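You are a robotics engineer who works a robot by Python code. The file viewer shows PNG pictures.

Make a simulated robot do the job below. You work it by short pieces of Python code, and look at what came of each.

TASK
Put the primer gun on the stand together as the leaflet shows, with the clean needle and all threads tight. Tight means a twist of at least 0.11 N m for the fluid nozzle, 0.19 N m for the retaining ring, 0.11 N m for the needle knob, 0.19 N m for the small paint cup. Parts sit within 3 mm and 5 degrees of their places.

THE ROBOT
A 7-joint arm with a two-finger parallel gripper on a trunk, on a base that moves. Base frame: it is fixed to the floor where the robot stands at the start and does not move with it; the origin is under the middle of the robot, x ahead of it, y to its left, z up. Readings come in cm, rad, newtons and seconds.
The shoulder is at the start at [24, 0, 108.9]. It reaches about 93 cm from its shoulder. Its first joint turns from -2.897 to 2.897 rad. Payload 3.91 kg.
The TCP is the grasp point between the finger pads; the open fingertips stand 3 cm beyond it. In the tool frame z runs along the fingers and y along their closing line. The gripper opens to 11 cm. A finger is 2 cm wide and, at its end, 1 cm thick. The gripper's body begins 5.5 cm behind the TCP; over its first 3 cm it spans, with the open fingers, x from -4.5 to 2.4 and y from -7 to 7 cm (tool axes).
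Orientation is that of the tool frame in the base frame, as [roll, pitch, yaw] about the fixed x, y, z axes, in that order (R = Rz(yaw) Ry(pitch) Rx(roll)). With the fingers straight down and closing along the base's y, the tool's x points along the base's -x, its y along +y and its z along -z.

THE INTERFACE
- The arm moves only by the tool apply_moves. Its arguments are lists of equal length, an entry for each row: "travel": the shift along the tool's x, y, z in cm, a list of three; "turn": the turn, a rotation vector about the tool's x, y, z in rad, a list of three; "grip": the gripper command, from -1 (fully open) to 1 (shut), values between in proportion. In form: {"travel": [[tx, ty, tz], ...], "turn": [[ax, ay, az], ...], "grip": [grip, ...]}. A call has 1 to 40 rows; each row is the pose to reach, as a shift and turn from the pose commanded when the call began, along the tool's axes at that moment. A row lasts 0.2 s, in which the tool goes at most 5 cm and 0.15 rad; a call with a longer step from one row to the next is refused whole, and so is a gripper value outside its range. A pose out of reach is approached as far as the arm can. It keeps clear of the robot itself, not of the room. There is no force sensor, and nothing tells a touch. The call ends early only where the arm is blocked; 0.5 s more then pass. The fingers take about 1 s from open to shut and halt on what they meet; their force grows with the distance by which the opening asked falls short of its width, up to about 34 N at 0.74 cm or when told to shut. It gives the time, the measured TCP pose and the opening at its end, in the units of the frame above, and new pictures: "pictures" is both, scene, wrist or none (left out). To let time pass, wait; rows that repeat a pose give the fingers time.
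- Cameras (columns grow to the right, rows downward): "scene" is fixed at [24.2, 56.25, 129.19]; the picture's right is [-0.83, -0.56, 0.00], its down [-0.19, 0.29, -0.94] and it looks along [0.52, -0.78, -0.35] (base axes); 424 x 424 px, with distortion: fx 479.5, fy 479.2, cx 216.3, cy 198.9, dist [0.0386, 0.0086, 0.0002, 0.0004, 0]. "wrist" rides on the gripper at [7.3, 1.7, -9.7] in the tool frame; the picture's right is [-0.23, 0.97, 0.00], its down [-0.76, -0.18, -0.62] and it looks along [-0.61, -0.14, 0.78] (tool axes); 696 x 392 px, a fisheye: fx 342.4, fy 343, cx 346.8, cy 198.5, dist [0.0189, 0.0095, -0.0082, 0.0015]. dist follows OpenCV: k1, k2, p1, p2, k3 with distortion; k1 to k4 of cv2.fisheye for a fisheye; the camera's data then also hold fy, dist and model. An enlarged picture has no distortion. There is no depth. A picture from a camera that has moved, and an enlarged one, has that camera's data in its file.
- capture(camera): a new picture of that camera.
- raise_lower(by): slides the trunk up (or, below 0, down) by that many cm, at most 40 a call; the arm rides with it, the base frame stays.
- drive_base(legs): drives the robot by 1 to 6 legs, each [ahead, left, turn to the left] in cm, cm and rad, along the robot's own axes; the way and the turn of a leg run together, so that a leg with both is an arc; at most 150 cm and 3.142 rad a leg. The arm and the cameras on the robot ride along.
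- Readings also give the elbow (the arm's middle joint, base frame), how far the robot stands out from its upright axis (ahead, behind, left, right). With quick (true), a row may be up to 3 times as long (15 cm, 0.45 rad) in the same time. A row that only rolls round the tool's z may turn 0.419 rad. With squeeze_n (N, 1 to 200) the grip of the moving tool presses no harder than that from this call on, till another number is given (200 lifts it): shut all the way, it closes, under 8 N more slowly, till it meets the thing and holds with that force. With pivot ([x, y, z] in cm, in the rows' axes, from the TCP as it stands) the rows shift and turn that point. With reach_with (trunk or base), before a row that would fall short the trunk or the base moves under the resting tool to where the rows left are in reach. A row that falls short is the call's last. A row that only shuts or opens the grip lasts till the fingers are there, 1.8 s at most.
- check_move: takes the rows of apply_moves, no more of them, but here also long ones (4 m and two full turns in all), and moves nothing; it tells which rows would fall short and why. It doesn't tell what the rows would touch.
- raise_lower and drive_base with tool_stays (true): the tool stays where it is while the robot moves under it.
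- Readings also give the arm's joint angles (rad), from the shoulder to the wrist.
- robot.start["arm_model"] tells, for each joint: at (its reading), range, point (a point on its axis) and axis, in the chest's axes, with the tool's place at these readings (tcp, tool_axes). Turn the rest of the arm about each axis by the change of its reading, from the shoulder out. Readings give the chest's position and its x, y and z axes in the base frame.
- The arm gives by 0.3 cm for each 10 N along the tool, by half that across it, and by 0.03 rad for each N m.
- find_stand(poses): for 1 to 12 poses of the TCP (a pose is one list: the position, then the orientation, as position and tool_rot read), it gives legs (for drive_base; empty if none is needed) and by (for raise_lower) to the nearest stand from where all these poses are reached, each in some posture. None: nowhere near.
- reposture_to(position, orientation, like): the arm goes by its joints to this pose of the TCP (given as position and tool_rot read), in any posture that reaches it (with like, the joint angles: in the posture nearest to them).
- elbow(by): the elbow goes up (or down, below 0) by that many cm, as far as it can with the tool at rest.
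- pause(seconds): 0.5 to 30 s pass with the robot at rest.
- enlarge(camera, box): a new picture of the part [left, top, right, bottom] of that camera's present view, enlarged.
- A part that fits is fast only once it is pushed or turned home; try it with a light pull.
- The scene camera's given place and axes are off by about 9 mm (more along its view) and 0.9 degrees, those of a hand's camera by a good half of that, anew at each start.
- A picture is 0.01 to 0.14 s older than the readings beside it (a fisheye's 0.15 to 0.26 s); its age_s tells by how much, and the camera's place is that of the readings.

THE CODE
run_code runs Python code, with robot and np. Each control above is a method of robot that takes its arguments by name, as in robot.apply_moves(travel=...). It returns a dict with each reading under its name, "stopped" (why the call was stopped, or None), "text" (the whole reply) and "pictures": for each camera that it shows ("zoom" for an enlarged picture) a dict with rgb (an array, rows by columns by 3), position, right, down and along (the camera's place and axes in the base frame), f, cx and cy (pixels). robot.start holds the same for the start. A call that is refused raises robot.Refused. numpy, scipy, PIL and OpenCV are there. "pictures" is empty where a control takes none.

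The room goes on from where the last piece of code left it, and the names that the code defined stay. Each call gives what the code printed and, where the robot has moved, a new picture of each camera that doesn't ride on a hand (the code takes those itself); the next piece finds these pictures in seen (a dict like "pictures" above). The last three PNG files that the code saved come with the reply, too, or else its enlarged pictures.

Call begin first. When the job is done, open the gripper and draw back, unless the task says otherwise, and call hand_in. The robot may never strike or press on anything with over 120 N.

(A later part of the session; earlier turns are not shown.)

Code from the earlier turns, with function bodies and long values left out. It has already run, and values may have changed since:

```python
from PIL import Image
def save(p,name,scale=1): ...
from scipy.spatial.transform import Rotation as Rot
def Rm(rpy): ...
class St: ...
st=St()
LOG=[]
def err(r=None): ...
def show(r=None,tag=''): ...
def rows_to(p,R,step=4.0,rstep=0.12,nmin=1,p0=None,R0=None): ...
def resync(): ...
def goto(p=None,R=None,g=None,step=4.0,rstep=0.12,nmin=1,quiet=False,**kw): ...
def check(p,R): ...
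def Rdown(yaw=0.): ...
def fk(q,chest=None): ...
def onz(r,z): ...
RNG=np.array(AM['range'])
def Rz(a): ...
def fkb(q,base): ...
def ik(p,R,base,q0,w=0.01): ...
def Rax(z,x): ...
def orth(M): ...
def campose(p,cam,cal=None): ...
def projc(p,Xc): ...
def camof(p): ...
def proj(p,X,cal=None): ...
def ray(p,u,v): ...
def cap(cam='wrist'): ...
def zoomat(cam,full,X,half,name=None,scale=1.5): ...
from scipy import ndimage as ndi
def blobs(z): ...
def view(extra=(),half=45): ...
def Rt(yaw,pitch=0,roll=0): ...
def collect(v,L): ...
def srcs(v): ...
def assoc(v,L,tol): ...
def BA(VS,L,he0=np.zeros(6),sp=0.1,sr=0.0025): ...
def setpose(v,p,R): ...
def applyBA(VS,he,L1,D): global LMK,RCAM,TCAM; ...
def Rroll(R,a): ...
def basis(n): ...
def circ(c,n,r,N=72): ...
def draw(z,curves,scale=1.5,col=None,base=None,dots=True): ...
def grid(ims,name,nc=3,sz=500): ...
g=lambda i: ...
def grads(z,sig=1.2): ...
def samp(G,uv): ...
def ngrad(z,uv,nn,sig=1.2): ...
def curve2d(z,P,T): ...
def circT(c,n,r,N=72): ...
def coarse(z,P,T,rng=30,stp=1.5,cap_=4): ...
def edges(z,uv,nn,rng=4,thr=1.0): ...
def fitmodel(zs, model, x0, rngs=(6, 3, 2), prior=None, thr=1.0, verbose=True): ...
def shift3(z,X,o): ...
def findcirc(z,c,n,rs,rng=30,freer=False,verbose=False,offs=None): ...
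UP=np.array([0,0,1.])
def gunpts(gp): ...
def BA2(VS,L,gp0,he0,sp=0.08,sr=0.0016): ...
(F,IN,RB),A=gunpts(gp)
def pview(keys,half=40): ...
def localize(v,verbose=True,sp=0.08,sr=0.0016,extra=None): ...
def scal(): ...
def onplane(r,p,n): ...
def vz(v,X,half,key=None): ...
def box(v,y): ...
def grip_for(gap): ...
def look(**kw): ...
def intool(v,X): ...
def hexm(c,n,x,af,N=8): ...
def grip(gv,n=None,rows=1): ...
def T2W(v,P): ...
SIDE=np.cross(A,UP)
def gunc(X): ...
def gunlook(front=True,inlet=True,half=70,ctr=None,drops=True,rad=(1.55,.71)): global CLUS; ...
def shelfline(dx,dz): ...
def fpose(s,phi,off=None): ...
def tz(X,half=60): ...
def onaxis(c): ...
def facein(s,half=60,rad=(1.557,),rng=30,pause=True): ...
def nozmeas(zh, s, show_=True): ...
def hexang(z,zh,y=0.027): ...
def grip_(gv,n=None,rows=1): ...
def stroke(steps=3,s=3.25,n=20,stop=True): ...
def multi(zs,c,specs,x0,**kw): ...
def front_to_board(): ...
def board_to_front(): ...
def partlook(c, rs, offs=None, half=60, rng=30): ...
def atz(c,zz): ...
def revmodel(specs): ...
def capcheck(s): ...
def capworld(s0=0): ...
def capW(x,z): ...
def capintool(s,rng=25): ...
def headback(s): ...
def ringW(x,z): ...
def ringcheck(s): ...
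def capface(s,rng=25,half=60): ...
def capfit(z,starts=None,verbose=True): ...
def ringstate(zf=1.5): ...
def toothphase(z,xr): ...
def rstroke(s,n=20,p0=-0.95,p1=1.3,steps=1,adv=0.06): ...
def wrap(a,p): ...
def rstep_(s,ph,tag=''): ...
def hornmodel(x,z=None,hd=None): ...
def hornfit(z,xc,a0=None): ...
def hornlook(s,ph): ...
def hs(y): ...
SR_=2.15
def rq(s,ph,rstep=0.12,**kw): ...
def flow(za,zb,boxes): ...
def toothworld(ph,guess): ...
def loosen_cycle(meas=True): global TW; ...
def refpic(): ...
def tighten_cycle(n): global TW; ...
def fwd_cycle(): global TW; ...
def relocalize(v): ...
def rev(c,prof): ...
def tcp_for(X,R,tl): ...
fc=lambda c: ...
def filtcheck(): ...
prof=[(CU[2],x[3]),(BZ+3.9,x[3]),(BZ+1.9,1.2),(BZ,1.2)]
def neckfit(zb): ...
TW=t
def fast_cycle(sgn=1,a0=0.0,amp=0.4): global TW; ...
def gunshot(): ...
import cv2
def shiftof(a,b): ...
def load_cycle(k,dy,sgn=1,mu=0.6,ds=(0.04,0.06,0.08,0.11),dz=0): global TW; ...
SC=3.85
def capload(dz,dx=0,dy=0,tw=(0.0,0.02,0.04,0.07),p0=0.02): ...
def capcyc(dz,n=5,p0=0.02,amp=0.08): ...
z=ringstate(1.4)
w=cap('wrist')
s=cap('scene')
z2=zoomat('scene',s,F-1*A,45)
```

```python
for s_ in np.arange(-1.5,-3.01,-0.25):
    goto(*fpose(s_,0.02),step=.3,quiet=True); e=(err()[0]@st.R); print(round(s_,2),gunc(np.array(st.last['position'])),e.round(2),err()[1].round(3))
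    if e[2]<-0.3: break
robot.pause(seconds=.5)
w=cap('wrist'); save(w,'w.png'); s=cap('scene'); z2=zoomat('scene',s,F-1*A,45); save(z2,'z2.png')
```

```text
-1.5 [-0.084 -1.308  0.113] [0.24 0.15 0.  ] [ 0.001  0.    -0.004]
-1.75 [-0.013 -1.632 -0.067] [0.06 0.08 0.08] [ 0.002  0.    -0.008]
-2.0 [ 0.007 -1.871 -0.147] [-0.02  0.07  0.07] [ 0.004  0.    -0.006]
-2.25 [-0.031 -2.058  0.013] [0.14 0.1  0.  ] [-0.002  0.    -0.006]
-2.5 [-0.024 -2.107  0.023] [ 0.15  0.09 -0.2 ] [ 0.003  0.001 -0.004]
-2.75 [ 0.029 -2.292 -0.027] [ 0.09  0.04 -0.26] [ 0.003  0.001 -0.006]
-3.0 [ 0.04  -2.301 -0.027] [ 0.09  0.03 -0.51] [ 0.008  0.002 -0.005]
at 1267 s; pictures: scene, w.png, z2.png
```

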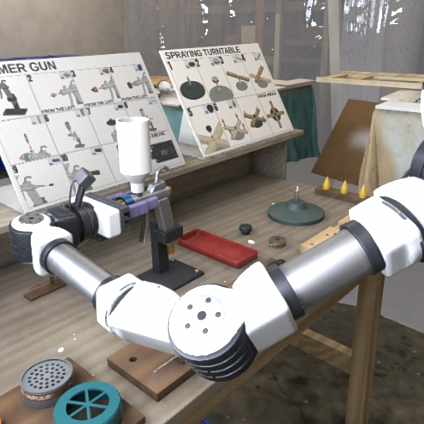

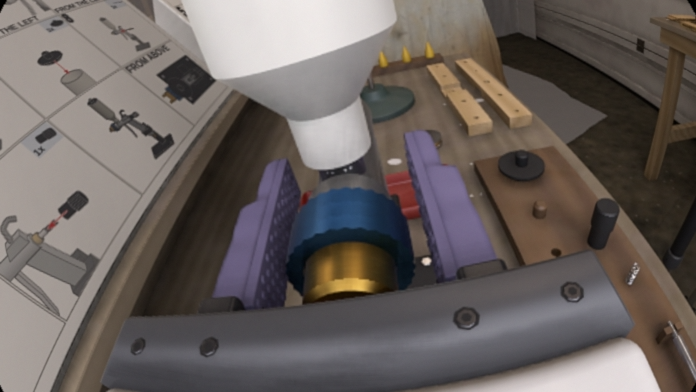

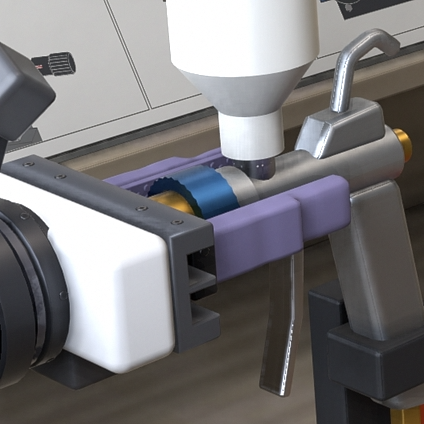

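```python
S_T=-2.49
def palm_cycles(Fn,n=3,sgn=1,amp=0.13):
    global TW
    p0=0.278+TW
    goto(*fpose(S_T+0.3,p0),step=1,quiet=True)
    sp=S_T-0.03*Fn
    goto(*fpose(sp,p0),step=.3,quiet=True); print('press',(err()[0]@st.R).round(2),err()[1].round(3))
    for i in range(n):
        goto(*fpose(sp,p0-sgn*0.02),quiet=True)
        grip_(1,200); L=[st.last['finger_gap']]
        for d in (0.04,0.07,0.10,amp):
            goto(*fpose(sp,p0+sgn*d),rstep=.015,quiet=True); L.append((round(err()[1][2]*1000),st.last['finger_gap']))
        print(L,(err()[0]@st.R).round(2))
        grip_(grip_for(4.5))
    goto(*fpose(S_T+0.5,p0),step=.5,quiet=True)
    goto(*fpose(SR_,0.05),step=1.2,quiet=True)
    t1,z=toothworld(0.05,TW+sgn*0.04); print('tooth %.3f'%t1); TW=t1
    return z
z=palm_cycles(40); save(z,'m.png')
```

```text
press [ 0.18 -0.03 -1.18] [ 0.006  0.002 -0.001]
[3.72, (-35, 3.73), (-44, 3.73), (-34, 3.76), (-30, 3.82)] [ 0.18  0.   -1.18]
[3.73, (-45, 3.73), (-36, 3.77), (-36, 3.76), (-34, 3.78)] [ 0.28  0.08 -1.26]
[3.74, (-41, 3.76), (-41, 3.78), (-36, 3.77), (-29, 3.81)] [ 0.28  0.08 -1.26]
tooth -0.256
at 1289 s; pictures: scene, m.png
```

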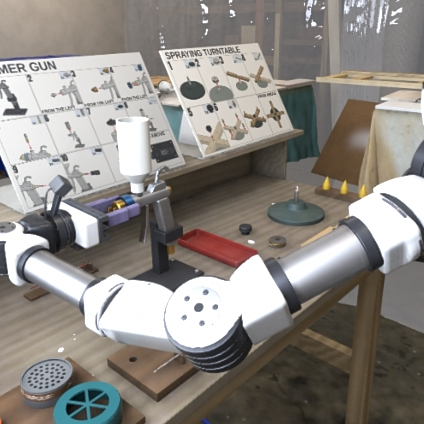

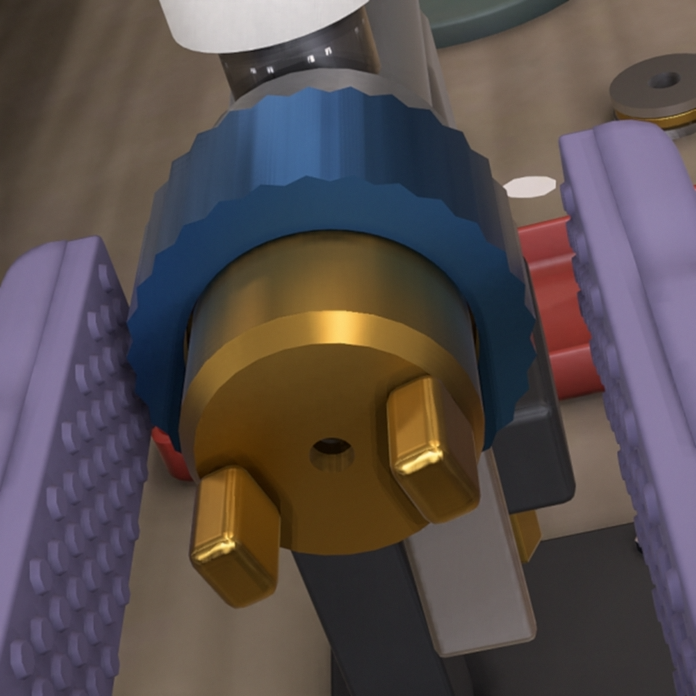

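```python
z=palm_cycles(70,n=3,amp=0.14); save(z,'m.png')
```

```text
press [ 0.22 -0.05 -2.1 ] [ 0.01   0.005 -0.001]
[3.75, (-39, 3.76), (-47, 3.76), (-39, 3.78), (-40, 3.79)] [ 0.21 -0.04 -2.1 ]
[3.73, (-40, 3.75), (-47, 3.77), (-41, 3.79), (-40, 3.78)] [ 0.2  -0.04 -2.1 ]
[3.72, (-43, 3.75), (-45, 3.74), (-40, 3.78), (-39, 3.76)] [ 0.19 -0.04 -2.1 ]
tooth -0.256
at 1313 s; pictures: scene, m.png
```

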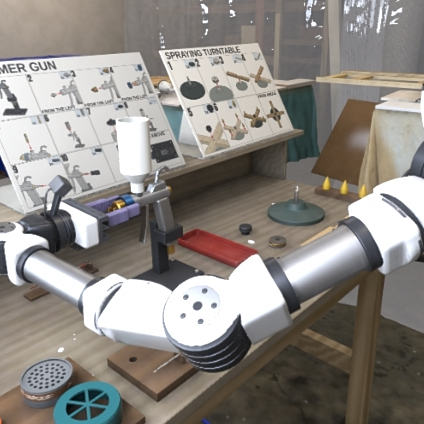

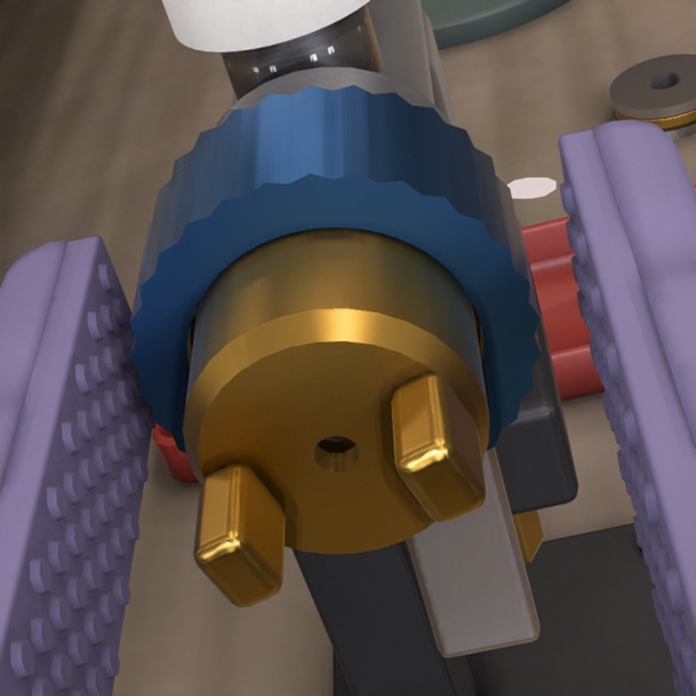

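```python
out=[]
for i,(p,R,pm,Rm_,q) in enumerate(LOG):
    if R[2,2]<-0.99 and np.linalg.norm(p[:2]-IN[:2])<1.5 and p[2]<116:
        dr=Rot.from_matrix(R.T@Rm_).as_rotvec()[2]
        out.append('%d:%.2f/%.2f/%d'%(i,p[2],q[6],dr*1000))
print(len(out)); print('  '.join(out))
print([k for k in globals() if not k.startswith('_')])
```

```text
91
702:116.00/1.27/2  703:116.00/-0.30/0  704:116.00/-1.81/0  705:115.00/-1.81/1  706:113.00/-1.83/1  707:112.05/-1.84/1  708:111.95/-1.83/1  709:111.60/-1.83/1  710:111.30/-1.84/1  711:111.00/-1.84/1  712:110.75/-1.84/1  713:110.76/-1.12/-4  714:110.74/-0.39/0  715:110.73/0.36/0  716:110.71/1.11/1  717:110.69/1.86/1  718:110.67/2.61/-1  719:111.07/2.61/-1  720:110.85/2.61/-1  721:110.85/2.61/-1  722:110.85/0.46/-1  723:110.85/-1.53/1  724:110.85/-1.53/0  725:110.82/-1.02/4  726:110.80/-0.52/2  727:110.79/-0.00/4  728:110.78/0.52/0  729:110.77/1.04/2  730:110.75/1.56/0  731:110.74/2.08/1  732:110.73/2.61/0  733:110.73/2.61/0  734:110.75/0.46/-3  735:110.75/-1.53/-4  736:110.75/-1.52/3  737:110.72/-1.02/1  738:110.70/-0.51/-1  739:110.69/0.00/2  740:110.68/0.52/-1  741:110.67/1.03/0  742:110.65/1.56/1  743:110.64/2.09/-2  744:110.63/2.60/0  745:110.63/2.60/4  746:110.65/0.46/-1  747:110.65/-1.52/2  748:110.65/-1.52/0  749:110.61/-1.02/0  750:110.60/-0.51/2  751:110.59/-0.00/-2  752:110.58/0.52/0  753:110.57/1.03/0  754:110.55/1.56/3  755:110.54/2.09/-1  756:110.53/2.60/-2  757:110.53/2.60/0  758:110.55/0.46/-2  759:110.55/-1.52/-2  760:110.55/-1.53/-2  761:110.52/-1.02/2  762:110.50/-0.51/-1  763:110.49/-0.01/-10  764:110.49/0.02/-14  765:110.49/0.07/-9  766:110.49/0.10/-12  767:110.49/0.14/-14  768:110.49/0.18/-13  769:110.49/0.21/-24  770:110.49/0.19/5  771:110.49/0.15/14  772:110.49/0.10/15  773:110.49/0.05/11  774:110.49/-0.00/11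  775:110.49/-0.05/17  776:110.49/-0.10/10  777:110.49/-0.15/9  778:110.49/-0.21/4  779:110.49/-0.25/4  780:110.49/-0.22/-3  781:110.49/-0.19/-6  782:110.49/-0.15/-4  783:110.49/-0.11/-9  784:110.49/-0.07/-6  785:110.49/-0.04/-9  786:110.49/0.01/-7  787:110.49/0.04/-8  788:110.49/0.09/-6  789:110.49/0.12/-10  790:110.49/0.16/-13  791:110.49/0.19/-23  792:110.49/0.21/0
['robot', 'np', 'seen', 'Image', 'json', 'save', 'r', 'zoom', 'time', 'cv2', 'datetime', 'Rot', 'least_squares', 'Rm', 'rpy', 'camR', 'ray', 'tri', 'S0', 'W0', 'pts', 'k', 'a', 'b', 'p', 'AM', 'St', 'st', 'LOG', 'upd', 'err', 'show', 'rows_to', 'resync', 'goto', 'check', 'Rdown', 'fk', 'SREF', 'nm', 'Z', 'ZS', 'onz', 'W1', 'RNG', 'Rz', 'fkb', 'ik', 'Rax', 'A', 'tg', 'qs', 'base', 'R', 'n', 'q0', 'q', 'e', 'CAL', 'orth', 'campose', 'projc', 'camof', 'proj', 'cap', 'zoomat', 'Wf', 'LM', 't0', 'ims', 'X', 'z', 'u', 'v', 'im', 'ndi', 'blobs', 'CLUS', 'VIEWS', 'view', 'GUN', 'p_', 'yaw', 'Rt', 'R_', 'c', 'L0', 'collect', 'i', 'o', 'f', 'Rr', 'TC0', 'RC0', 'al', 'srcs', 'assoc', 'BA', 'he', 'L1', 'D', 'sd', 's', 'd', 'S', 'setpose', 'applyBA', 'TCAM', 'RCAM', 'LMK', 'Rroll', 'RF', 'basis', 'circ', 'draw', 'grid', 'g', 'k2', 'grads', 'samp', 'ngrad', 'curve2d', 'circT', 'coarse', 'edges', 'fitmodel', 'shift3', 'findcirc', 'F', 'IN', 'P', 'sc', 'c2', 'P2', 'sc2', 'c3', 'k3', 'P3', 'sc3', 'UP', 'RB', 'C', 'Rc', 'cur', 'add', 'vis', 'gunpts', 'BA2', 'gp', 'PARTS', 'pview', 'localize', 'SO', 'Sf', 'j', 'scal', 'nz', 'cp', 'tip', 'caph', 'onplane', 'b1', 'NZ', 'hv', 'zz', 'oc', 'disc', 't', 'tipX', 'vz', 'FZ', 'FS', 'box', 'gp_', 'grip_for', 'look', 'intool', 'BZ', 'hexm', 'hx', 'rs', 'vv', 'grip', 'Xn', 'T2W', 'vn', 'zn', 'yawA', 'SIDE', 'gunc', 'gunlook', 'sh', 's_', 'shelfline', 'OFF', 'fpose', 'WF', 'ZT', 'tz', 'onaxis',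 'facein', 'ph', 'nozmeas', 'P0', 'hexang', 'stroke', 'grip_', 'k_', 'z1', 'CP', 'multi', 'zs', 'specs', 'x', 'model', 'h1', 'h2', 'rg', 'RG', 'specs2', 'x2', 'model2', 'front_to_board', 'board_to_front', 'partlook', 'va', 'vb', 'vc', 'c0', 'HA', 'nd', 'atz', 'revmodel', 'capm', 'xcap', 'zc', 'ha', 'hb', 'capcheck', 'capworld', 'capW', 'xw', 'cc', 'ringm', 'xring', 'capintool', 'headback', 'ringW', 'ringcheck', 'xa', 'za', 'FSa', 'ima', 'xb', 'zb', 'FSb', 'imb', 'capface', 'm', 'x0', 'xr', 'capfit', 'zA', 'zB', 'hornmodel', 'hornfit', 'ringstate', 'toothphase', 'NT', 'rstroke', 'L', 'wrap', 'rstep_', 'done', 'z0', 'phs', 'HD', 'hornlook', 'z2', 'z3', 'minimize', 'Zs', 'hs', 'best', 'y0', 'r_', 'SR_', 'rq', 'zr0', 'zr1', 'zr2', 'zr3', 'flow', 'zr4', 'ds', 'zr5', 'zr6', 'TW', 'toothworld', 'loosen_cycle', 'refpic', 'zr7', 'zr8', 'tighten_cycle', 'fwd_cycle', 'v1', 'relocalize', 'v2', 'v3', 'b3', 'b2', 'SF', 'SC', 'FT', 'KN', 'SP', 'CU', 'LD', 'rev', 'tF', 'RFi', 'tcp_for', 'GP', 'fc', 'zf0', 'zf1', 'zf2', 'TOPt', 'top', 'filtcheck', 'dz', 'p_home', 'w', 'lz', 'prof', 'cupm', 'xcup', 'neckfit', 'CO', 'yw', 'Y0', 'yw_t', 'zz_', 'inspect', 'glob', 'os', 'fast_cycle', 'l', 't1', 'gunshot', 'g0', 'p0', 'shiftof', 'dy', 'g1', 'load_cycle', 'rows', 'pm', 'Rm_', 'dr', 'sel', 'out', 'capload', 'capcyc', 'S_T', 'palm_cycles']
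at 1313 s; pictures: none, as the robot has not moved
```

```python
print(prof)
GAM=np.radians(9)
def spose(d,tw=0.0,xc=0.7,lat=0.0):
    # side grasp: d = advance of the palm past touching (cm); tw = twist about the gun's axis (+ = tightening)
    zt=np.cos(GAM)*SIDE-np.sin(GAM)*A; xt=-np.cos(GAM)*A-np.sin(GAM)*SIDE
    R0=np.c_[xt,np.cross(zt,xt),zt]
    c=-1.87*SIDE+0.65*A
    p=c-xc*xt+(5.5+d)*zt+lat*R0[:,1]
    Q=Rot.from_rotvec(-A*(0.278+TW+tw)).as_matrix()
    return F+Q@p+SOFF, Q@R0
SOFF=np.zeros(3)
goto(*fpose(9,0),step=1.5,quiet=True)
for d in (-14,0):
    p,R=spose(d); print(p.round(2)); check(p,R)
print(st.last['text'])
```

```text
[(np.float64(91.12471903371345), np.float64(2.887216966644642)), (81.56, np.float64(2.887216966644642)), (79.56, 1.2), (77.66, 1.2)]
[75.37  0.63 95.78]
[88.81 -3.26 96.09]
time_s: 1314.3
position: [86.17, 5.71, 96.1]
tool_rot: [2.316, -1.567, -0.869]
finger_gap: 4.49
joint angles: [-1.025, 1.19, 1.175, 0.812, 0.543, 1.876, 1.566]
elbow: [53.44, 16.56, 97.88]
joints allow a turn about the tool's z of: [1.571, -5.061]
trunk travel left (down, up): [-61.5, 6.8]
robot x, y, heading: [6.78, -6.04, -0.113]
stands out: [83.5, 34.0, 44.6, 34.0]
chest position: [20.58, -7.15, 109.87]
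chest axes: [[0.9941, -0.1089, 0.0], [0.1089, 0.9941, 0.0], [0.0, 0.0, 1.0]]
at 1314 s; pictures: scene
```

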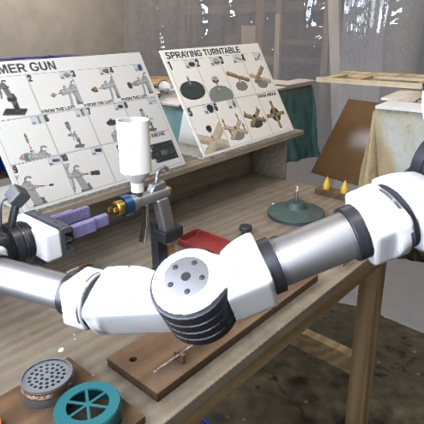

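```python
def basenow():
    r=st.last; b=r['robot x, y, heading']; return [b[0],b[1],b[2],r['chest position'][2]]
def simpath(poses,n=6):
    q=np.array(st.last['joint angles']); p0,R0=st.p.copy(),st.R.copy(); B=basenow()
    for p1,R1 in poses:
        w=Rot.from_matrix(R0.T@R1).as_rotvec()
        for t in np.linspace(0,1,n+1)[1:]:
            q,e=ik(p0+(np.array(p1)-p0)*t,R0@Rot.from_rotvec(w*t).as_matrix(),B,q)
        _,_,pts=fkb(q,B); print(np.round(p1,1),q.round(2),'e %.3f'%e,'elbow',pts[3].round(0),'wrist',pts[5].round(0))
        p0,R0=np.array(p1,float),R1
    return q
pS,RS=spose(-14)
Rmid=Rax(RS[:,2],UP)
simpath([(np.array([78,7,98.]),Rax(np.cos(.7)*SIDE-np.sin(.7)*A,UP)),(pS+[0,2,2],Rmid),(pS,RS),spose(0)])
print(RNG.round(2))
print(check(pS+[0,2,2],Rmid)); print(check(pS,RS)); print(check(*spose(0)))
```

```text
[78.  7. 98.] [-1.84  0.87  1.39  1.92  0.95  0.88  1.09] e 0.000 elbow [30. 19. 87.] wrist [64. 22. 98.]
[75.4  2.6 97.8] [-2.18  0.62  1.73  2.4   2.15  0.56  0.2 ] e 0.000 elbow [24. 11. 80.] wrist [56.  8. 97.]
[75.4  0.6 95.8] [-2.08  0.95  1.88  2.4   2.81  0.29  1.  ] e 0.000 elbow [23. 19. 88.] wrist [56.  6. 95.]
[88.8 -3.3 96.1] [-1.55  0.81  1.55  2.08  2.86  0.4   1.01] e 0.000 elbow [38. 17. 85.] wrist [69.  2. 96.]
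[[-2.86  2.86]
 [-1.15  2.16]
 [-2.57  2.57]
 [ 0.03  2.57]
 [-2.86  2.86]
 [-2.01  2.01]
 [-3.    3.  ]]
every row is in reach
every row is in reach
every row is in reach
at 1314 s; pictures: scene
```

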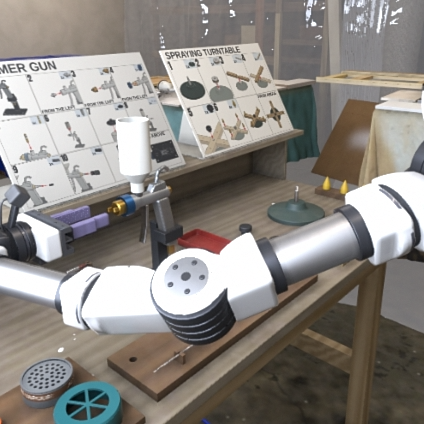

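```python
goto([78,7,99.],Rax(np.cos(.7)*SIDE-np.sin(.7)*A,UP)); print(st.last['elbow'],st.last['joint angles'])
goto(pS+[2,2,3],Rmid); print(st.last['elbow'],st.last['joint angles'])
goto(spose(-12)[0],RS,g=grip_for(5.2),rstep=.1); print(st.last['elbow'],st.last['joint angles'])
robot.pause(seconds=.5); w=cap('wrist'); save(w,'w.png')
```

```text
t 1316.4 pos [77.88, 6.99, 99.16] dp [-0.12 -0.01  0.16] dr(tool) [ 0.003 -0.006  0.001] gap 4.49 q [-1.84, 0.923, 1.405, 1.946, 0.925, 0.829, 1.084] elb [29.26, 21.16, 88.55] 
[29.26, 21.16, 88.55] [-1.84, 0.923, 1.405, 1.946, 0.925, 0.829, 1.084]
 t 1318.1 pos [77.35, 2.69, 98.78] dp [-0.02  0.06 -0.  ] dr(tool) [ 0.003 -0.006  0.001] gap 4.49 q [-2.035, 0.675, 1.648, 2.367, 2.267, 0.534, 0.045] elb [26.27, 13.79, 81.71] 
[26.27, 13.79, 81.71] [-2.035, 0.675, 1.648, 2.367, 2.267, 0.534, 0.045]
 t 1321.7 pos [77.26, 0.08, 95.92] dp [-0.03  0.    0.09] dr(tool) [ 0.     0.003 -0.002] gap 5.19 q [-2.014, 0.878, 1.84, 2.368, 2.759, 0.339, 1.087] elb [24.85, 18.5, 86.53] 
[24.85, 18.5, 86.53] [-2.014, 0.878, 1.84, 2.368, 2.759, 0.339, 1.087]
at 1322 s; pictures: scene, w.png
```

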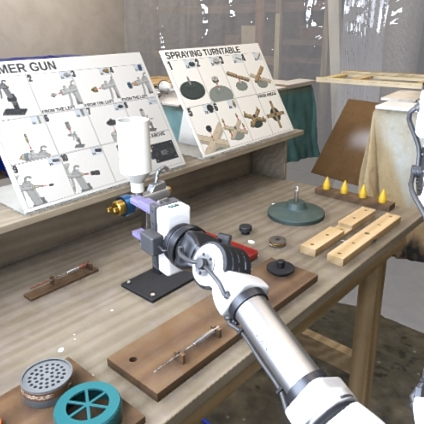

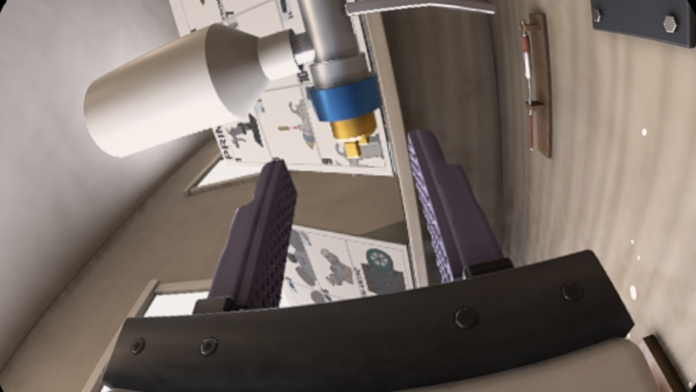

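```python
goto(*spose(-7),step=1.5,quiet=True); goto(*spose(-4.0),step=.8)
robot.pause(seconds=.5); w=cap('wrist'); save(w,'w.png')
def w2t(X): return (np.array(X)-st.p)@st.R
def gunov(z,d=np.zeros(3)):
    a=st.R.T@A; Ps=[]
    for s_,r_ in ((0.65,1.91),(-1.09,1.91),(2.0,1.36),(0.65,1.36),(2.2,1.17)):
        Ps.append(circ(w2t(F+s_*A)+d,a,r_))
    return Ps
z=tz(w2t(F),90); save(z,'z.png')
```

```text
t 1324.6 pos [84.96, -2.29, 96.08] dp [-0.01 -0.14  0.08] dr(tool) [-0.001  0.003  0.002] gap 5.19 q [-1.703, 0.639, 1.564, 2.19, 2.594, 0.475, 1.407] elb [33.76, 13.07, 80.83] 
at 1325 s; pictures: scene, w.png, z.png
```

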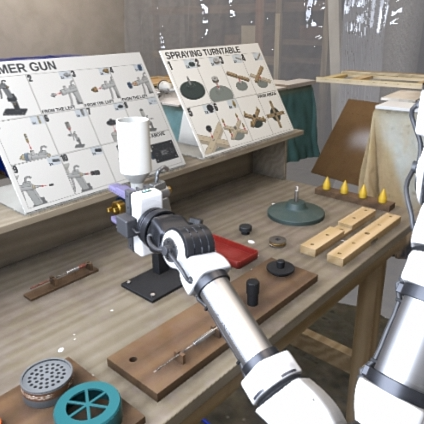

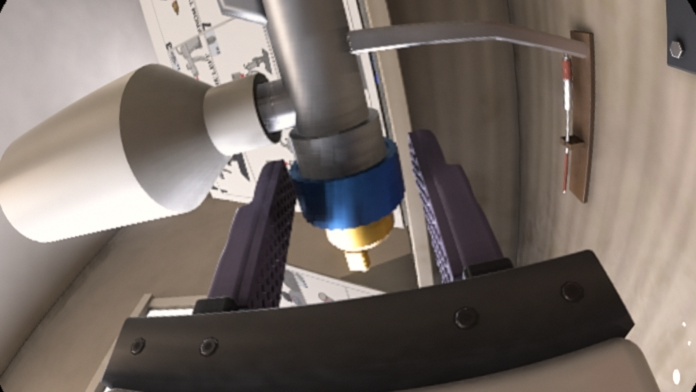

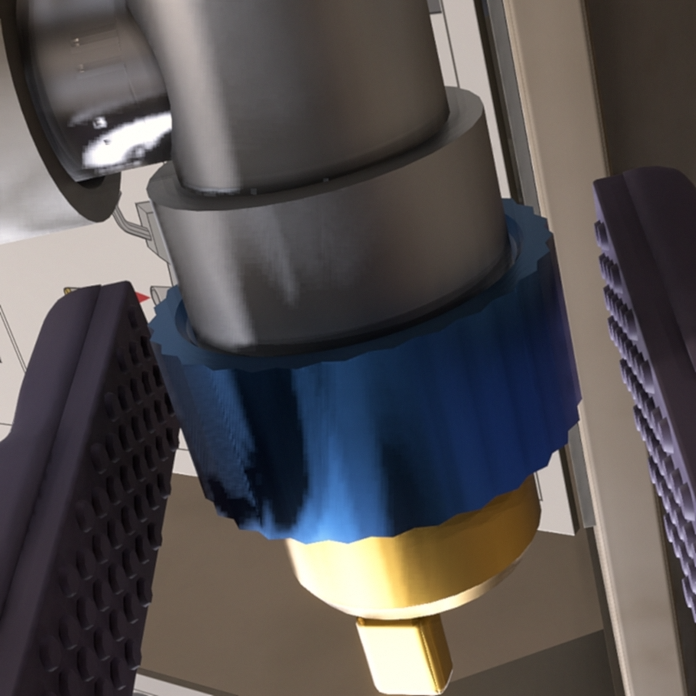

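```python
def sidefit(z,x0=None,verbose=True):
    a=st.R.T@A
    def model(x,z):
        Ps=[];Ts=[]
        for s_,r_,th in ((0.65,1.89,.25),(-1.09,1.89,.0),(2.0,1.36,.45)):
            c=x[:3]+s_*a; P,T=circT(c,a,r_); v=TCAM-c; v-=a*(v@a); v/=np.linalg.norm(v)
            m=((P-c)@v)/r_>th; Ps.append(P[m]);Ts.append(T[m])
        return np.vstack(Ps),np.vstack(Ts)
    x0=w2t(F) if x0 is None else x0
    o,sc=coarse(z,*model(x0,z),rng=30,cap_=1.5); x=shift3(z,x0,o)
    x=fitmodel([z],model,x,rngs=(10,6,4),thr=.3,verbose=verbose)
    z['ov']=draw(z,[model(x,z)[0]],1); print('F in tool',x.round(3),'expected',w2t(F).round(3),'meas-based',((F-np.array(st.last['position']))@Rm(st.last['tool_rot'])).round(3))
    return x
x=sidefit(z); Image.fromarray(z['ov']).save('z.png')
```

```text
fit [0.717 0.152 0.549] n 77 inl 0.44 med 1.05
F in tool [0.717 0.152 0.549] expected [ 1.049 -0.     0.449] meas-based [0.911 0.077 0.418]
at 1325 s; pictures: z.png
```

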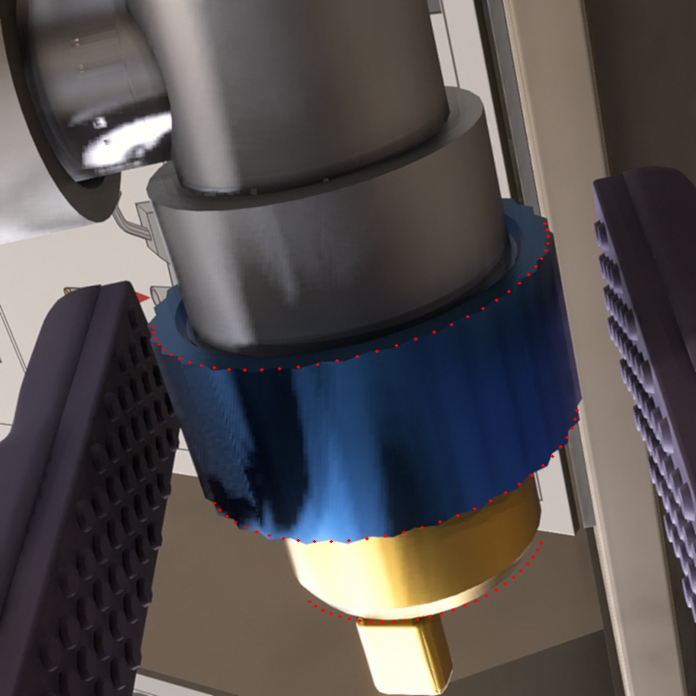

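```python
SOFF=0.33*A+0.13*st.R[:,1]
goto(*spose(-1.2),step=.6,quiet=True)
for d in np.arange(-0.6,0.61,0.2):
    goto(*spose(d),step=.3,quiet=True); e=(err()[0]@st.R); print(round(d,2),e.round(2),err()[1].round(3))
    if e[2]<-0.3: break
robot.pause(seconds=.5); w=cap('wrist'); save(w,'w.png')
z=tz(w2t(F),110); x=sidefit(z); Image.fromarray(z['ov']).save('z.png')
s=cap('scene'); z2=zoomat('scene',s,F+[0,0,2],45); save(z2,'z2.png')
```

```text
-0.6 [-0.01 -0.08 -0.01] [-0.002  0.004 -0.001]
-0.4 [ 0.11 -0.12 -0.15] [0.    0.001 0.001]
-0.2 [ 0.07 -0.01 -0.06] [0.    0.001 0.001]
0.0 [ 0.09 -0.13 -0.21] [0.    0.001 0.001]
0.2 [ 0.05 -0.05 -0.21] [-0.002  0.004  0.001]
0.4 [ 0.06 -0.07 -0.37] [0.003 0.005 0.002]
fit [ 1.3   -0.007 -3.64 ] n 61 inl 0.33 med 1.55
F in tool [ 1.3   -0.007 -3.64 ] expected [ 1.375 -0.13  -3.9  ] meas-based [ 1.334 -0.072 -3.519]
at 1330 s; pictures: scene, w.png, z.png, z2.png
```

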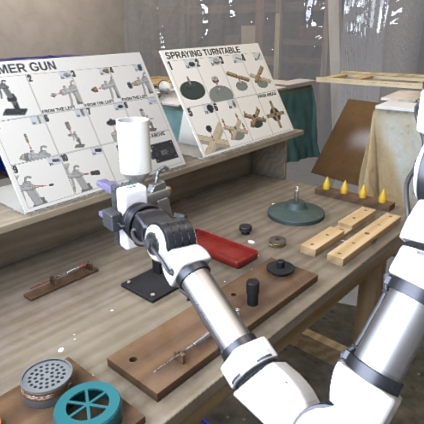

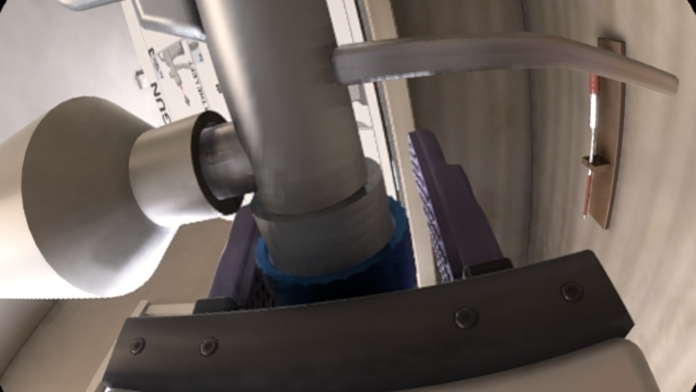

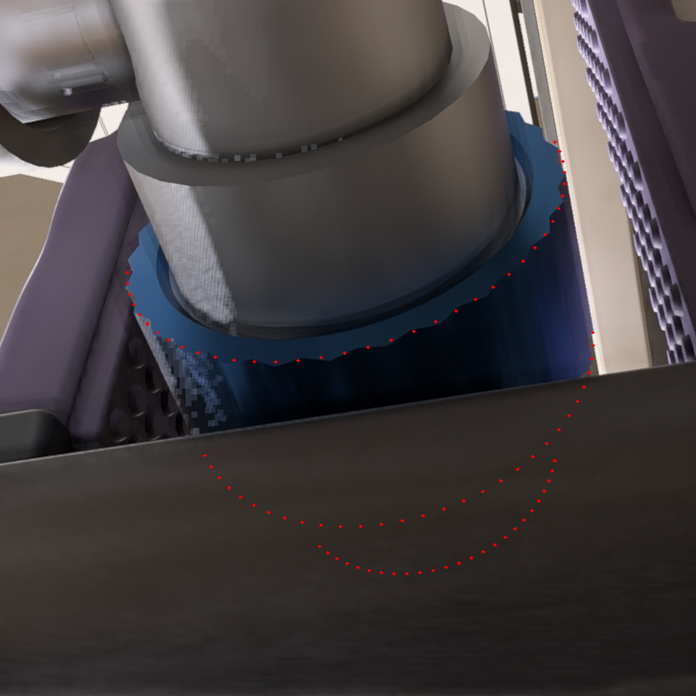

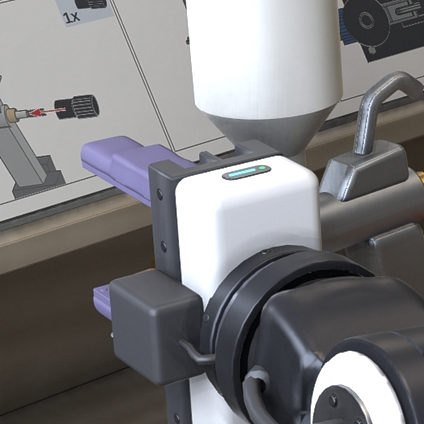

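```python
def wrench():
    dp,dr=err(); f=-(dp@st.R)/np.array([.015,.015,.03]); M=-dr/0.03
    rr=np.array([1.3,0,-3.6])/100
    T=(M-np.cross(rr,f))@(st.R.T@(-A))
    act=Rot.from_matrix(Rm(st.last['tool_rot'])@spose(0)[1].T).as_rotvec()@(-A)
    return f.round(),round(float(np.linalg.norm(f))),round(float(T),2),round(float(act),3),st.last['finger_gap']
def swrench(P,Fy,T,tw):
    p,R=spose(0,tw); f=np.array([0,Fy,P]); M=T*(R.T@(-A))+np.cross(np.array([0.6,0,-3.6])/100,f)
    return p+R@(f*[.015,.015,.03]), R@Rot.from_rotvec(0.03*M).as_matrix()
def side_cycle(P,sgn,strokes=(0.02,0.04,0.07,0.10),mu=0.6,verbose=True):
    goto(*swrench(0,0,0,0),step=.4,quiet=True)
    goto(*swrench(P*.5,0,0,0),step=.3,quiet=True); grip_(1,200)
    goto(*swrench(P,0,0,0),step=.3,quiet=True); print('press',wrench())
    Tm=1.0+P*0.016
    for fr in (0.5,0.8,1.0):
        goto(*swrench(P,sgn*mu*P*fr,sgn*Tm*fr,0),step=.2,rstep=.015,quiet=True)
        if verbose: print(fr,wrench())
    for tw in strokes:
        goto(*swrench(P,sgn*mu*P,sgn*Tm,sgn*tw),step=.2,rstep=.01,quiet=True); wv=wrench()
        if verbose: print(tw,wv)
        if wv[1]>104: break
    a=wv[3]
    goto(*swrench(P*.3,0,0,a),step=.4,rstep=.04,quiet=True)
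    grip_(grip_for(4.8))
    goto(*spose(-.5,a),step=.4,quiet=True); goto(*spose(-.5,0),quiet=True)
def sideref():
    goto(*spose(-4.0),step=1,quiet=True); robot.pause(seconds=.5)
    z=tz(w2t(F),90); return z
def sidetooth(z):
    # tooth phase of the ring's rear rim against the gun's frame
    x=sidefit(z,verbose=False); a=st.R.T@A; Rw=Rm(st.last['tool_rot'])
    e1=Rw.T@UP; e2=Rw.T@(-SIDE); t=np.linspace(0.6,2.5,150); c=x-1.09*a
    best=[]
    G=cv2.GaussianBlur(z['rgb'].astype(np.float32),(0,0),1.0)
    for ph in np.arange(0,2*np.pi/30,0.004):
        tri_=np.abs(((t-ph)/(2*np.pi/30)+.5)%1-.5)*2; sc=0
        for c_,dr_ in ((x+0.65*a,0),):
            r_=1.925-0.07*tri_; P=c_+r_[:,None]*(np.outer(np.cos(t),e1)+np.outer(np.sin(t),e2)); uv=proj(z,P)
            s1=ndi.map_coordinates(G[...,2]-G[...,0],[uv[:,1]-2,uv[:,0]],order=1); s2=ndi.map_coordinates(G[...,2]-G[...,0],[uv[:,1]+2,uv[:,0]],order=1)
            sc+=np.mean(s1-s2)
        best.append((sc,ph))
    sc=np.array([b[0] for b in best]); ph=np.array([b[1] for b in best]); cph=np.angle((sc*np.exp(1j*30*ph)).sum())/30
    print('side tooth phase %.3f amp %.1f'%(cph,sc.max()-sc.min())); return cph
goto(*spose(-.5),step=.4,quiet=True)
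zr0=sideref(); sidetooth(zr0)
goto(*spose(-.5),step=.8,quiet=True)
side_cycle(45,-1)
zr1=sideref(); sidetooth(zr1)
grid([zr0['rgb'],zr1['rgb']],'m.png',2,696)
```

```text
F in tool [ 1.114 -0.02   0.628] expected [ 1.375 -0.13   0.5  ] meas-based [1.393 0.019 0.696]
side tooth phase -0.041 amp 11.2
press (array([ 1., 11., 46.]), 47, -0.48, 0.002, 3.7)
0.5 (array([ 3., -9., 45.]), 46, -0.7, -0.01, 3.7)
0.8 (array([ -1., -24.,  43.]), 49, -0.51, -0.023, 3.7)
1.0 (array([  0., -32.,  42.]), 53, -0.48, -0.03, 3.7)
0.02 (array([  3., -26.,  39.]), 47, -0.94, -0.044, 3.7)
0.04 (array([  8., -33.,  33.]), 47, -0.84, -0.059, 3.73)
0.07 (array([ -1., -26.,  36.]), 44, -1.01, -0.092, 3.75)
0.1 (array([ -5., -29.,  39.]), 48, -0.97, -0.12, 3.75)
F in tool [ 1.252 -0.025  0.404] expected [ 1.375 -0.13   0.5  ] meas-based [ 1.288 -0.032  0.558]
side tooth phase -0.036 amp 14.1
at 1349 s; pictures: scene, m.png
```

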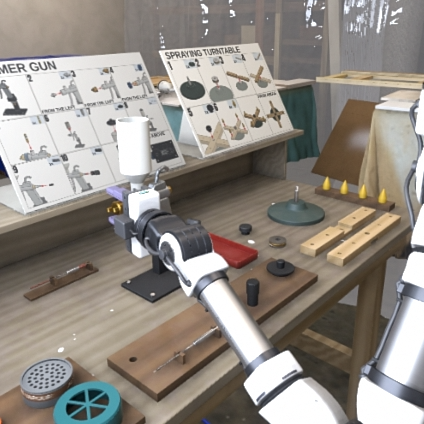

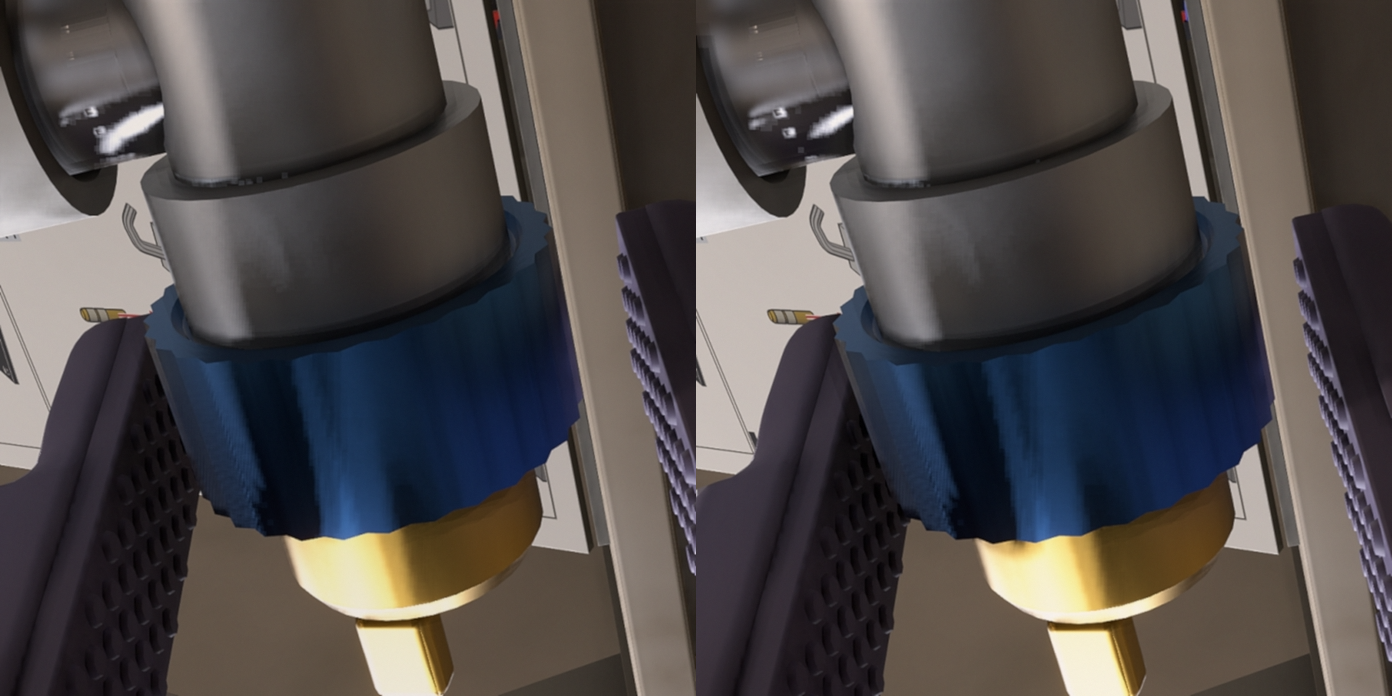

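```python
def raw():
    dp,dr=err(); act=Rot.from_matrix(Rm(st.last['tool_rot'])@spose(0)[1].T).as_rotvec()@(-A)
    return (dp@st.R).round(2).tolist(),(dr*1000).round().tolist(),round(float(act),3),st.last['finger_gap']
goto(*spose(-.4),step=.8,quiet=True); print('free',raw())
grip_(1,200); print('grip',raw())
for tw in (0.02,0.04,0.06,0.08,0.1):
    goto(*spose(-.4,tw),rstep=.02,quiet=True); print('tw',tw,raw())
grip_(grip_for(4.8)); goto(*spose(-.4),quiet=True); grip_(1,200); print('grip',raw())
for lat in (0.15,0.3,0.45,0.6,0,-0.15,-0.3,-0.45,-0.6,0):
    goto(*spose(-.4,0,lat=lat),step=.2,quiet=True); print('lat',lat,raw())
grip_(grip_for(4.8)); goto(*spose(-.4),quiet=True)
```

```text
free ([0.01, -0.19, -0.13], [-8.0, 2.0, -0.0], -0.008, 4.73)
grip ([0.08, -0.11, -0.07], [-3.0, 3.0, -0.0], -0.003, 3.72)
tw 0.02 ([0.08, -0.07, -0.07], [-19.0, 2.0, -2.0], 0.001, 3.72)
tw 0.04 ([0.09, -0.11, -0.08], [-19.0, 3.0, -3.0], 0.02, 3.71)
tw 0.06 ([0.08, -0.09, -0.07], [-25.0, -1.0, -5.0], 0.034, 3.72)
tw 0.08 ([0.08, -0.06, -0.06], [-23.0, -3.0, -5.0], 0.057, 3.72)
tw 0.1 ([0.08, -0.12, -0.04], [-18.0, -4.0, -3.0], 0.082, 3.74)
grip ([-0.05, -0.12, -0.09], [-6.0, -3.0, 2.0], -0.006, 3.72)
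lat 0.15 ([-0.04, -0.27, -0.09], [-4.0, -3.0, 2.0], -0.004, 3.72)
lat 0.3 ([-0.04, -0.42, -0.09], [-6.0, -3.0, 1.0], -0.006, 3.72)
lat 0.45 ([-0.05, -0.56, -0.1], [-8.0, -3.0, 1.0], -0.008, 3.72)
lat 0.6 ([-0.04, -0.71, -0.1], [-8.0, -3.0, 1.0], -0.008, 3.72)
lat 0 ([-0.04, -0.11, -0.1], [-8.0, -3.0, 1.0], -0.008, 3.72)
lat -0.15 ([-0.04, 0.03, -0.1], [-5.0, -2.0, -0.0], -0.005, 3.72)
lat -0.3 ([-0.04, 0.17, -0.1], [-5.0, -2.0, 1.0], -0.005, 3.72)
lat -0.45 ([-0.03, 0.31, -0.11], [-1.0, -2.0, 2.0], -0.001, 3.72)
lat -0.6 ([-0.03, 0.46, -0.11], [-2.0, -4.0, 2.0], -0.002, 3.72)
lat 0 ([-0.03, -0.14, -0.11], [-2.0, -4.0, 2.0], -0.002, 3.72)
at 1363 s; pictures: scene
```

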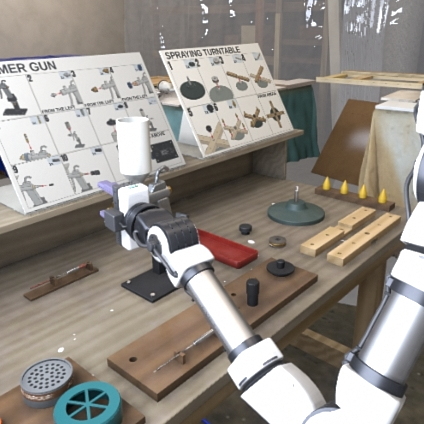

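```python
for n in (15,200):
    goto(*spose(-.3),quiet=True); grip_(1,n); e0=(err()[0]@st.R)[2]; L=[]
    for d in np.arange(0.2,2.01,0.2):
        goto(*spose(-.3-d),step=.2,quiet=True); e=(err()[0]@st.R)[2]-e0; L.append(round(e,2))
        if d-e>0.35: break
    print(n,L,st.last['finger_gap'])
    goto(*spose(-.3-d+e),step=.3,quiet=True); grip_(grip_for(4.8))
goto(*spose(-.4),step=.4,quiet=True)
```

```text
15 [np.float64(0.19), np.float64(0.37), np.float64(0.11)] 3.74
200 [np.float64(0.2), np.float64(0.39), np.float64(0.59), np.float64(0.78), np.float64(0.81), np.float64(0.85)] 3.74
at 1374 s; pictures: scene
```

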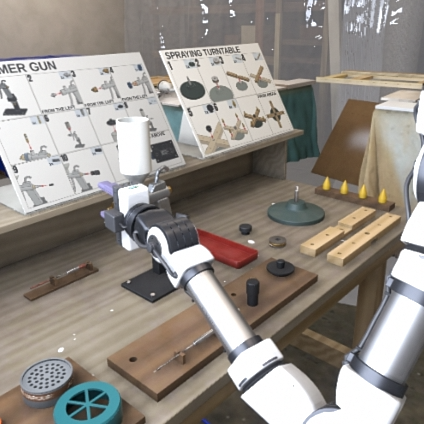

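```python
for d0 in (-3.2,-1.6):
    goto(*spose(d0),step=1,quiet=True); grip_(1,200); e0=(err()[0]@st.R)[2]; L=[]
    for d in np.arange(0.2,2.21,0.2):
        goto(*spose(d0-d),step=.2,quiet=True); e=(err()[0]@st.R)[2]-e0; L.append(float(round(e,2)))
        if d-e>0.45: break
    print(d0,L,st.last['finger_gap'])
    goto(*spose(d0-d+e),step=.3,quiet=True); grip_(grip_for(4.8))
    goto(*spose(d0),step=1,quiet=True); grip_(1,200); print(raw())
    for tw in (0.02,0.04,0.06,0.08):
        goto(*spose(d0,tw),rstep=.02,quiet=True); print('tw',tw,raw())
    grip_(grip_for(4.8))
goto(*spose(-3.6),step=1,quiet=True); grip_(1,15); print(raw())
for lat in (0.2,0.4,0.5,0.6,0.7,0.8):
    goto(*spose(-3.6,0,lat=lat),step=.2,quiet=True); print('lat',lat,raw())
goto(*spose(-3.6),quiet=True); grip_(grip_for(4.8))
```

```text
-3.2 [0.19, 0.39, 0.59, 0.66, 0.85, 1.05, 0.73] 3.78
([-0.06, -0.1, -0.07], [-6.0, 0.0, -0.0], -0.006, 3.71)
tw 0.02 ([-0.06, -0.09, -0.07], [-18.0, 0.0, 0.0], 0.003, 3.71)
tw 0.04 ([-0.06, -0.1, -0.07], [-20.0, 1.0, -3.0], 0.019, 3.75)
tw 0.06 ([-0.05, -0.09, -0.08], [-24.0, 0.0, -4.0], 0.036, 3.76)
tw 0.08 ([-0.07, -0.09, -0.07], [-26.0, -1.0, -2.0], 0.054, 3.74)
-1.6 [0.2, 0.4, 0.59, 0.67, 0.68, 0.59] 3.76
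([0.07, -0.02, -0.14], [-2.0, 3.0, 2.0], -0.001, 3.75)
tw 0.02 ([0.07, 0.01, -0.15], [-15.0, 3.0, 1.0], 0.006, 3.75)
tw 0.04 ([0.07, 0.02, -0.15], [-22.0, 1.0, -1.0], 0.018, 3.75)
tw 0.06 ([-0.01, -0.06, -0.17], [-25.0, 0.0, -6.0], 0.034, 3.73)
tw 0.08 ([-0.02, -0.04, -0.14], [-27.0, 2.0, -1.0], 0.053, 3.74)
([0.14, -0.1, -0.16], [-6.0, -1.0, -2.0], -0.006, 3.76)
lat 0.2 ([0.14, -0.3, -0.16], [-6.0, -1.0, -2.0], -0.006, 3.76)
lat 0.4 ([0.12, -0.58, -0.27], [-6.0, -1.0, -2.0], -0.006, 3.76)
lat 0.5 ([0.11, -0.68, -0.26], [0.0, -2.0, -3.0], -0.0, 3.76)
lat 0.6 ([0.11, -0.78, -0.26], [1.0, -2.0, -3.0], 0.001, 3.76)
lat 0.7 ([0.12, -0.88, -0.26], [3.0, -1.0, -3.0], 0.003, 3.76)
lat 0.8 ([0.12, -0.97, -0.26], [4.0, -1.0, -3.0], 0.004, 3.77)
at 1404 s; pictures: scene
```

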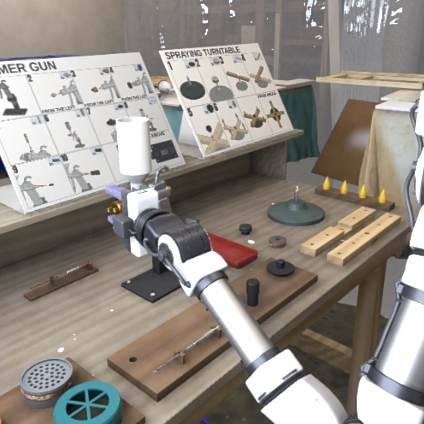

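```python
for n in (5,10):
  for sg in (1,-1):
    goto(*spose(-3.6),step=1,quiet=True); grip_(1,n); robot.pause(seconds=.5); e0=(err()[0]@st.R); g0=st.last['finger_gap']; L=[]
    for lat in np.arange(0.15,1.21,0.15):
        goto(*spose(-3.6,0,lat=sg*lat),step=.2,quiet=True); e=(err()[0]@st.R)-e0; L.append((float(round(lat,2)),float(round(e[1],2)),st.last['finger_gap']))
        if st.last['finger_gap']>g0+0.35: break
    print(n,sg,g0,L)
    goto(*spose(-3.6),quiet=True); grip_(grip_for(4.8))
P_,R_=spose(-3.6)
goto(P_,R_,quiet=True); grip_(1,200); e0=(err()[0]@st.R); L=[]
for d in np.arange(0.15,1.51,0.15):
    goto(P_+d*R_[:,0],R_,step=.2,quiet=True); e=(err()[0]@st.R)-e0; L.append(float(round(e[0],2)))
    if d+e[0]>0.4: break
print('x slip',L)
goto(P_+(d+e[0])*R_[:,0],R_,quiet=True); grip_(grip_for(4.8)); goto(P_,R_,quiet=True)
```

```text
5 1 3.75 [(0.15, -0.15, 3.75), (0.3, -0.29, 3.77), (0.45, -0.43, 3.78), (0.6, -0.52, 3.85), (0.75, -0.66, 4.11)]
5 -1 3.77 [(0.15, 0.15, 3.77), (0.3, 0.29, 3.77), (0.45, 0.44, 3.77), (0.6, 0.36, 4.12), (0.75, 0.51, 4.15)]
10 1 3.78 [(0.15, -0.15, 3.78), (0.3, -0.29, 3.78), (0.45, -0.44, 3.78), (0.6, -0.59, 3.78), (0.75, -0.74, 3.78), (0.9, -0.86, 3.8), (1.05, -0.85, 3.92), (1.2, -1.05, 4.16)]
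10 -1 3.77 [(0.15, 0.15, 3.77), (0.3, 0.3, 3.75), (0.45, 0.44, 3.75), (0.6, 0.59, 3.75), (0.75, 0.72, 3.8), (0.9, 0.85, 3.84), (1.05, 0.76, 4.29)]
x slip [-0.15, -0.3, -0.45, -0.6, -0.74, -0.88, -1.03, -1.18, -1.3, -1.32]
at 1451 s; pictures: scene
```

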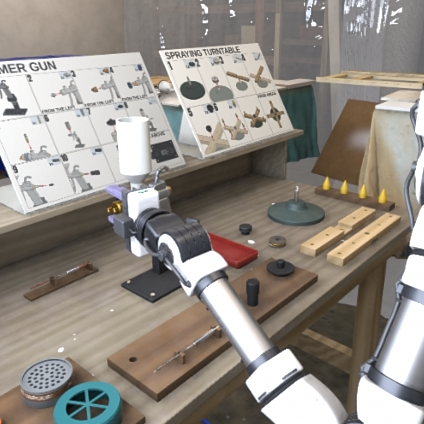

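```python
goto(*spose(-12),step=1.5,quiet=True)
goto(pS+[2,2,3],Rmid,quiet=True)
goto([78,7,99.],Rax(np.cos(.7)*SIDE-np.sin(.7)*A,UP),quiet=True)
goto(*fpose(9,0),g=grip_for(4.8)); print(st.last['joint angles'])
goto(*fpose(SR_-.6,0.02),step=1.5,quiet=True)
def opentest(ph,n,sg):
    P_,R_=fpose(SR_-.6,ph); goto(P_,R_,quiet=True); grip_(1,n); robot.pause(seconds=.5); e0=(err()[0]@st.R); g0=st.last['finger_gap']; L=[]
    for lat in np.arange(0.1,1.21,0.1):
        goto(P_+sg*lat*R_[:,1],R_,step=.2,quiet=True); e=(err()[0]@st.R)-e0; L.append(abs(float(round(e[1],2))))
        if st.last['finger_gap']>g0+0.15: break
    print('open',ph,n,sg,L); goto(P_,R_,quiet=True); grip_(grip_for(4.8))
def sliptest(ph,n,ax,sg):
    P_,R_=fpose(SR_-.6,ph); goto(P_,R_,quiet=True); grip_(1,n); robot.pause(seconds=.5); e0=(err()[0]@st.R); L=[]
    for lat in np.arange(0.1,1.51,0.1):
        goto(P_+sg*lat*R_[:,ax],R_,step=.2,quiet=True); e=abs(((err()[0]@st.R)-e0)[ax]); L.append(float(round(e,2)))
        if lat-e>0.3: break
    print('slip',ph,n,ax,sg,L); goto(P_+sg*(lat-e)*R_[:,ax],R_,quiet=True); grip_(grip_for(4.8))
for ph in (0.02,1.07):
    for sg in (1,-1): opentest(ph,10,sg)
    for sg in (1,-1): sliptest(ph,15,0,sg)
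for sg in (1,-1): sliptest(0.02,15,2,sg)
goto(*fpose(SR_,0.05),quiet=True); t1,z=toothworld(0.05,TW); print(t1)
```

```text
t 1459.9 pos [86.15, 5.87, 95.95] dp [-0.17  0.04  0.06] dr(tool) [ 0.001  0.004 -0.002] gap 4.83 q [-0.976, 1.107, 0.942, 0.81, 0.728, 1.93, 1.491] elb [54.29, 14.95, 95.67] 
[-0.976, 1.107, 0.942, 0.81, 0.728, 1.93, 1.491]
open 0.02 10 1 [0.1, 0.19, 0.29, 0.38, 0.48, 0.57, 0.61, 0.69, 0.67]
open 0.02 10 -1 [0.1, 0.2, 0.29, 0.39, 0.48, 0.58, 0.65, 0.77, 0.81]
slip 0.02 15 0 1 [0.1, 0.19, 0.28, 0.36, 0.31, 0.16]
slip 0.02 15 0 -1 [0.1, 0.2, 0.3, 0.4, 0.49, 0.58, 0.42, 0.5]
open 1.07 10 1 [0.1, 0.2, 0.29, 0.39, 0.48, 0.58, 0.66, 0.76, 0.82, 0.94]
open 1.07 10 -1 [0.09, 0.19, 0.29, 0.38, 0.48, 0.57, 0.67, 0.66, 0.75, 0.9]
slip 1.07 15 0 1 [0.1, 0.2, 0.29, 0.39, 0.47, 0.46, 0.56, 0.66, 0.51]
slip 1.07 15 0 -1 [0.1, 0.2, 0.29, 0.39, 0.47, 0.39, 0.48, 0.5, 0.35]
slip 0.02 15 2 1 [0.1, 0.2, 0.3, 0.4, 0.5, 0.59, 0.68, 0.77, 0.62, 0.72, 0.81, 0.89]
slip 0.02 15 2 -1 [0.1, 0.2, 0.3, 0.4, 0.5, 0.6, 0.7, 0.79, 0.57]
-0.25890076675263246
at 1546 s; pictures: scene, 2703_zoom.png
```

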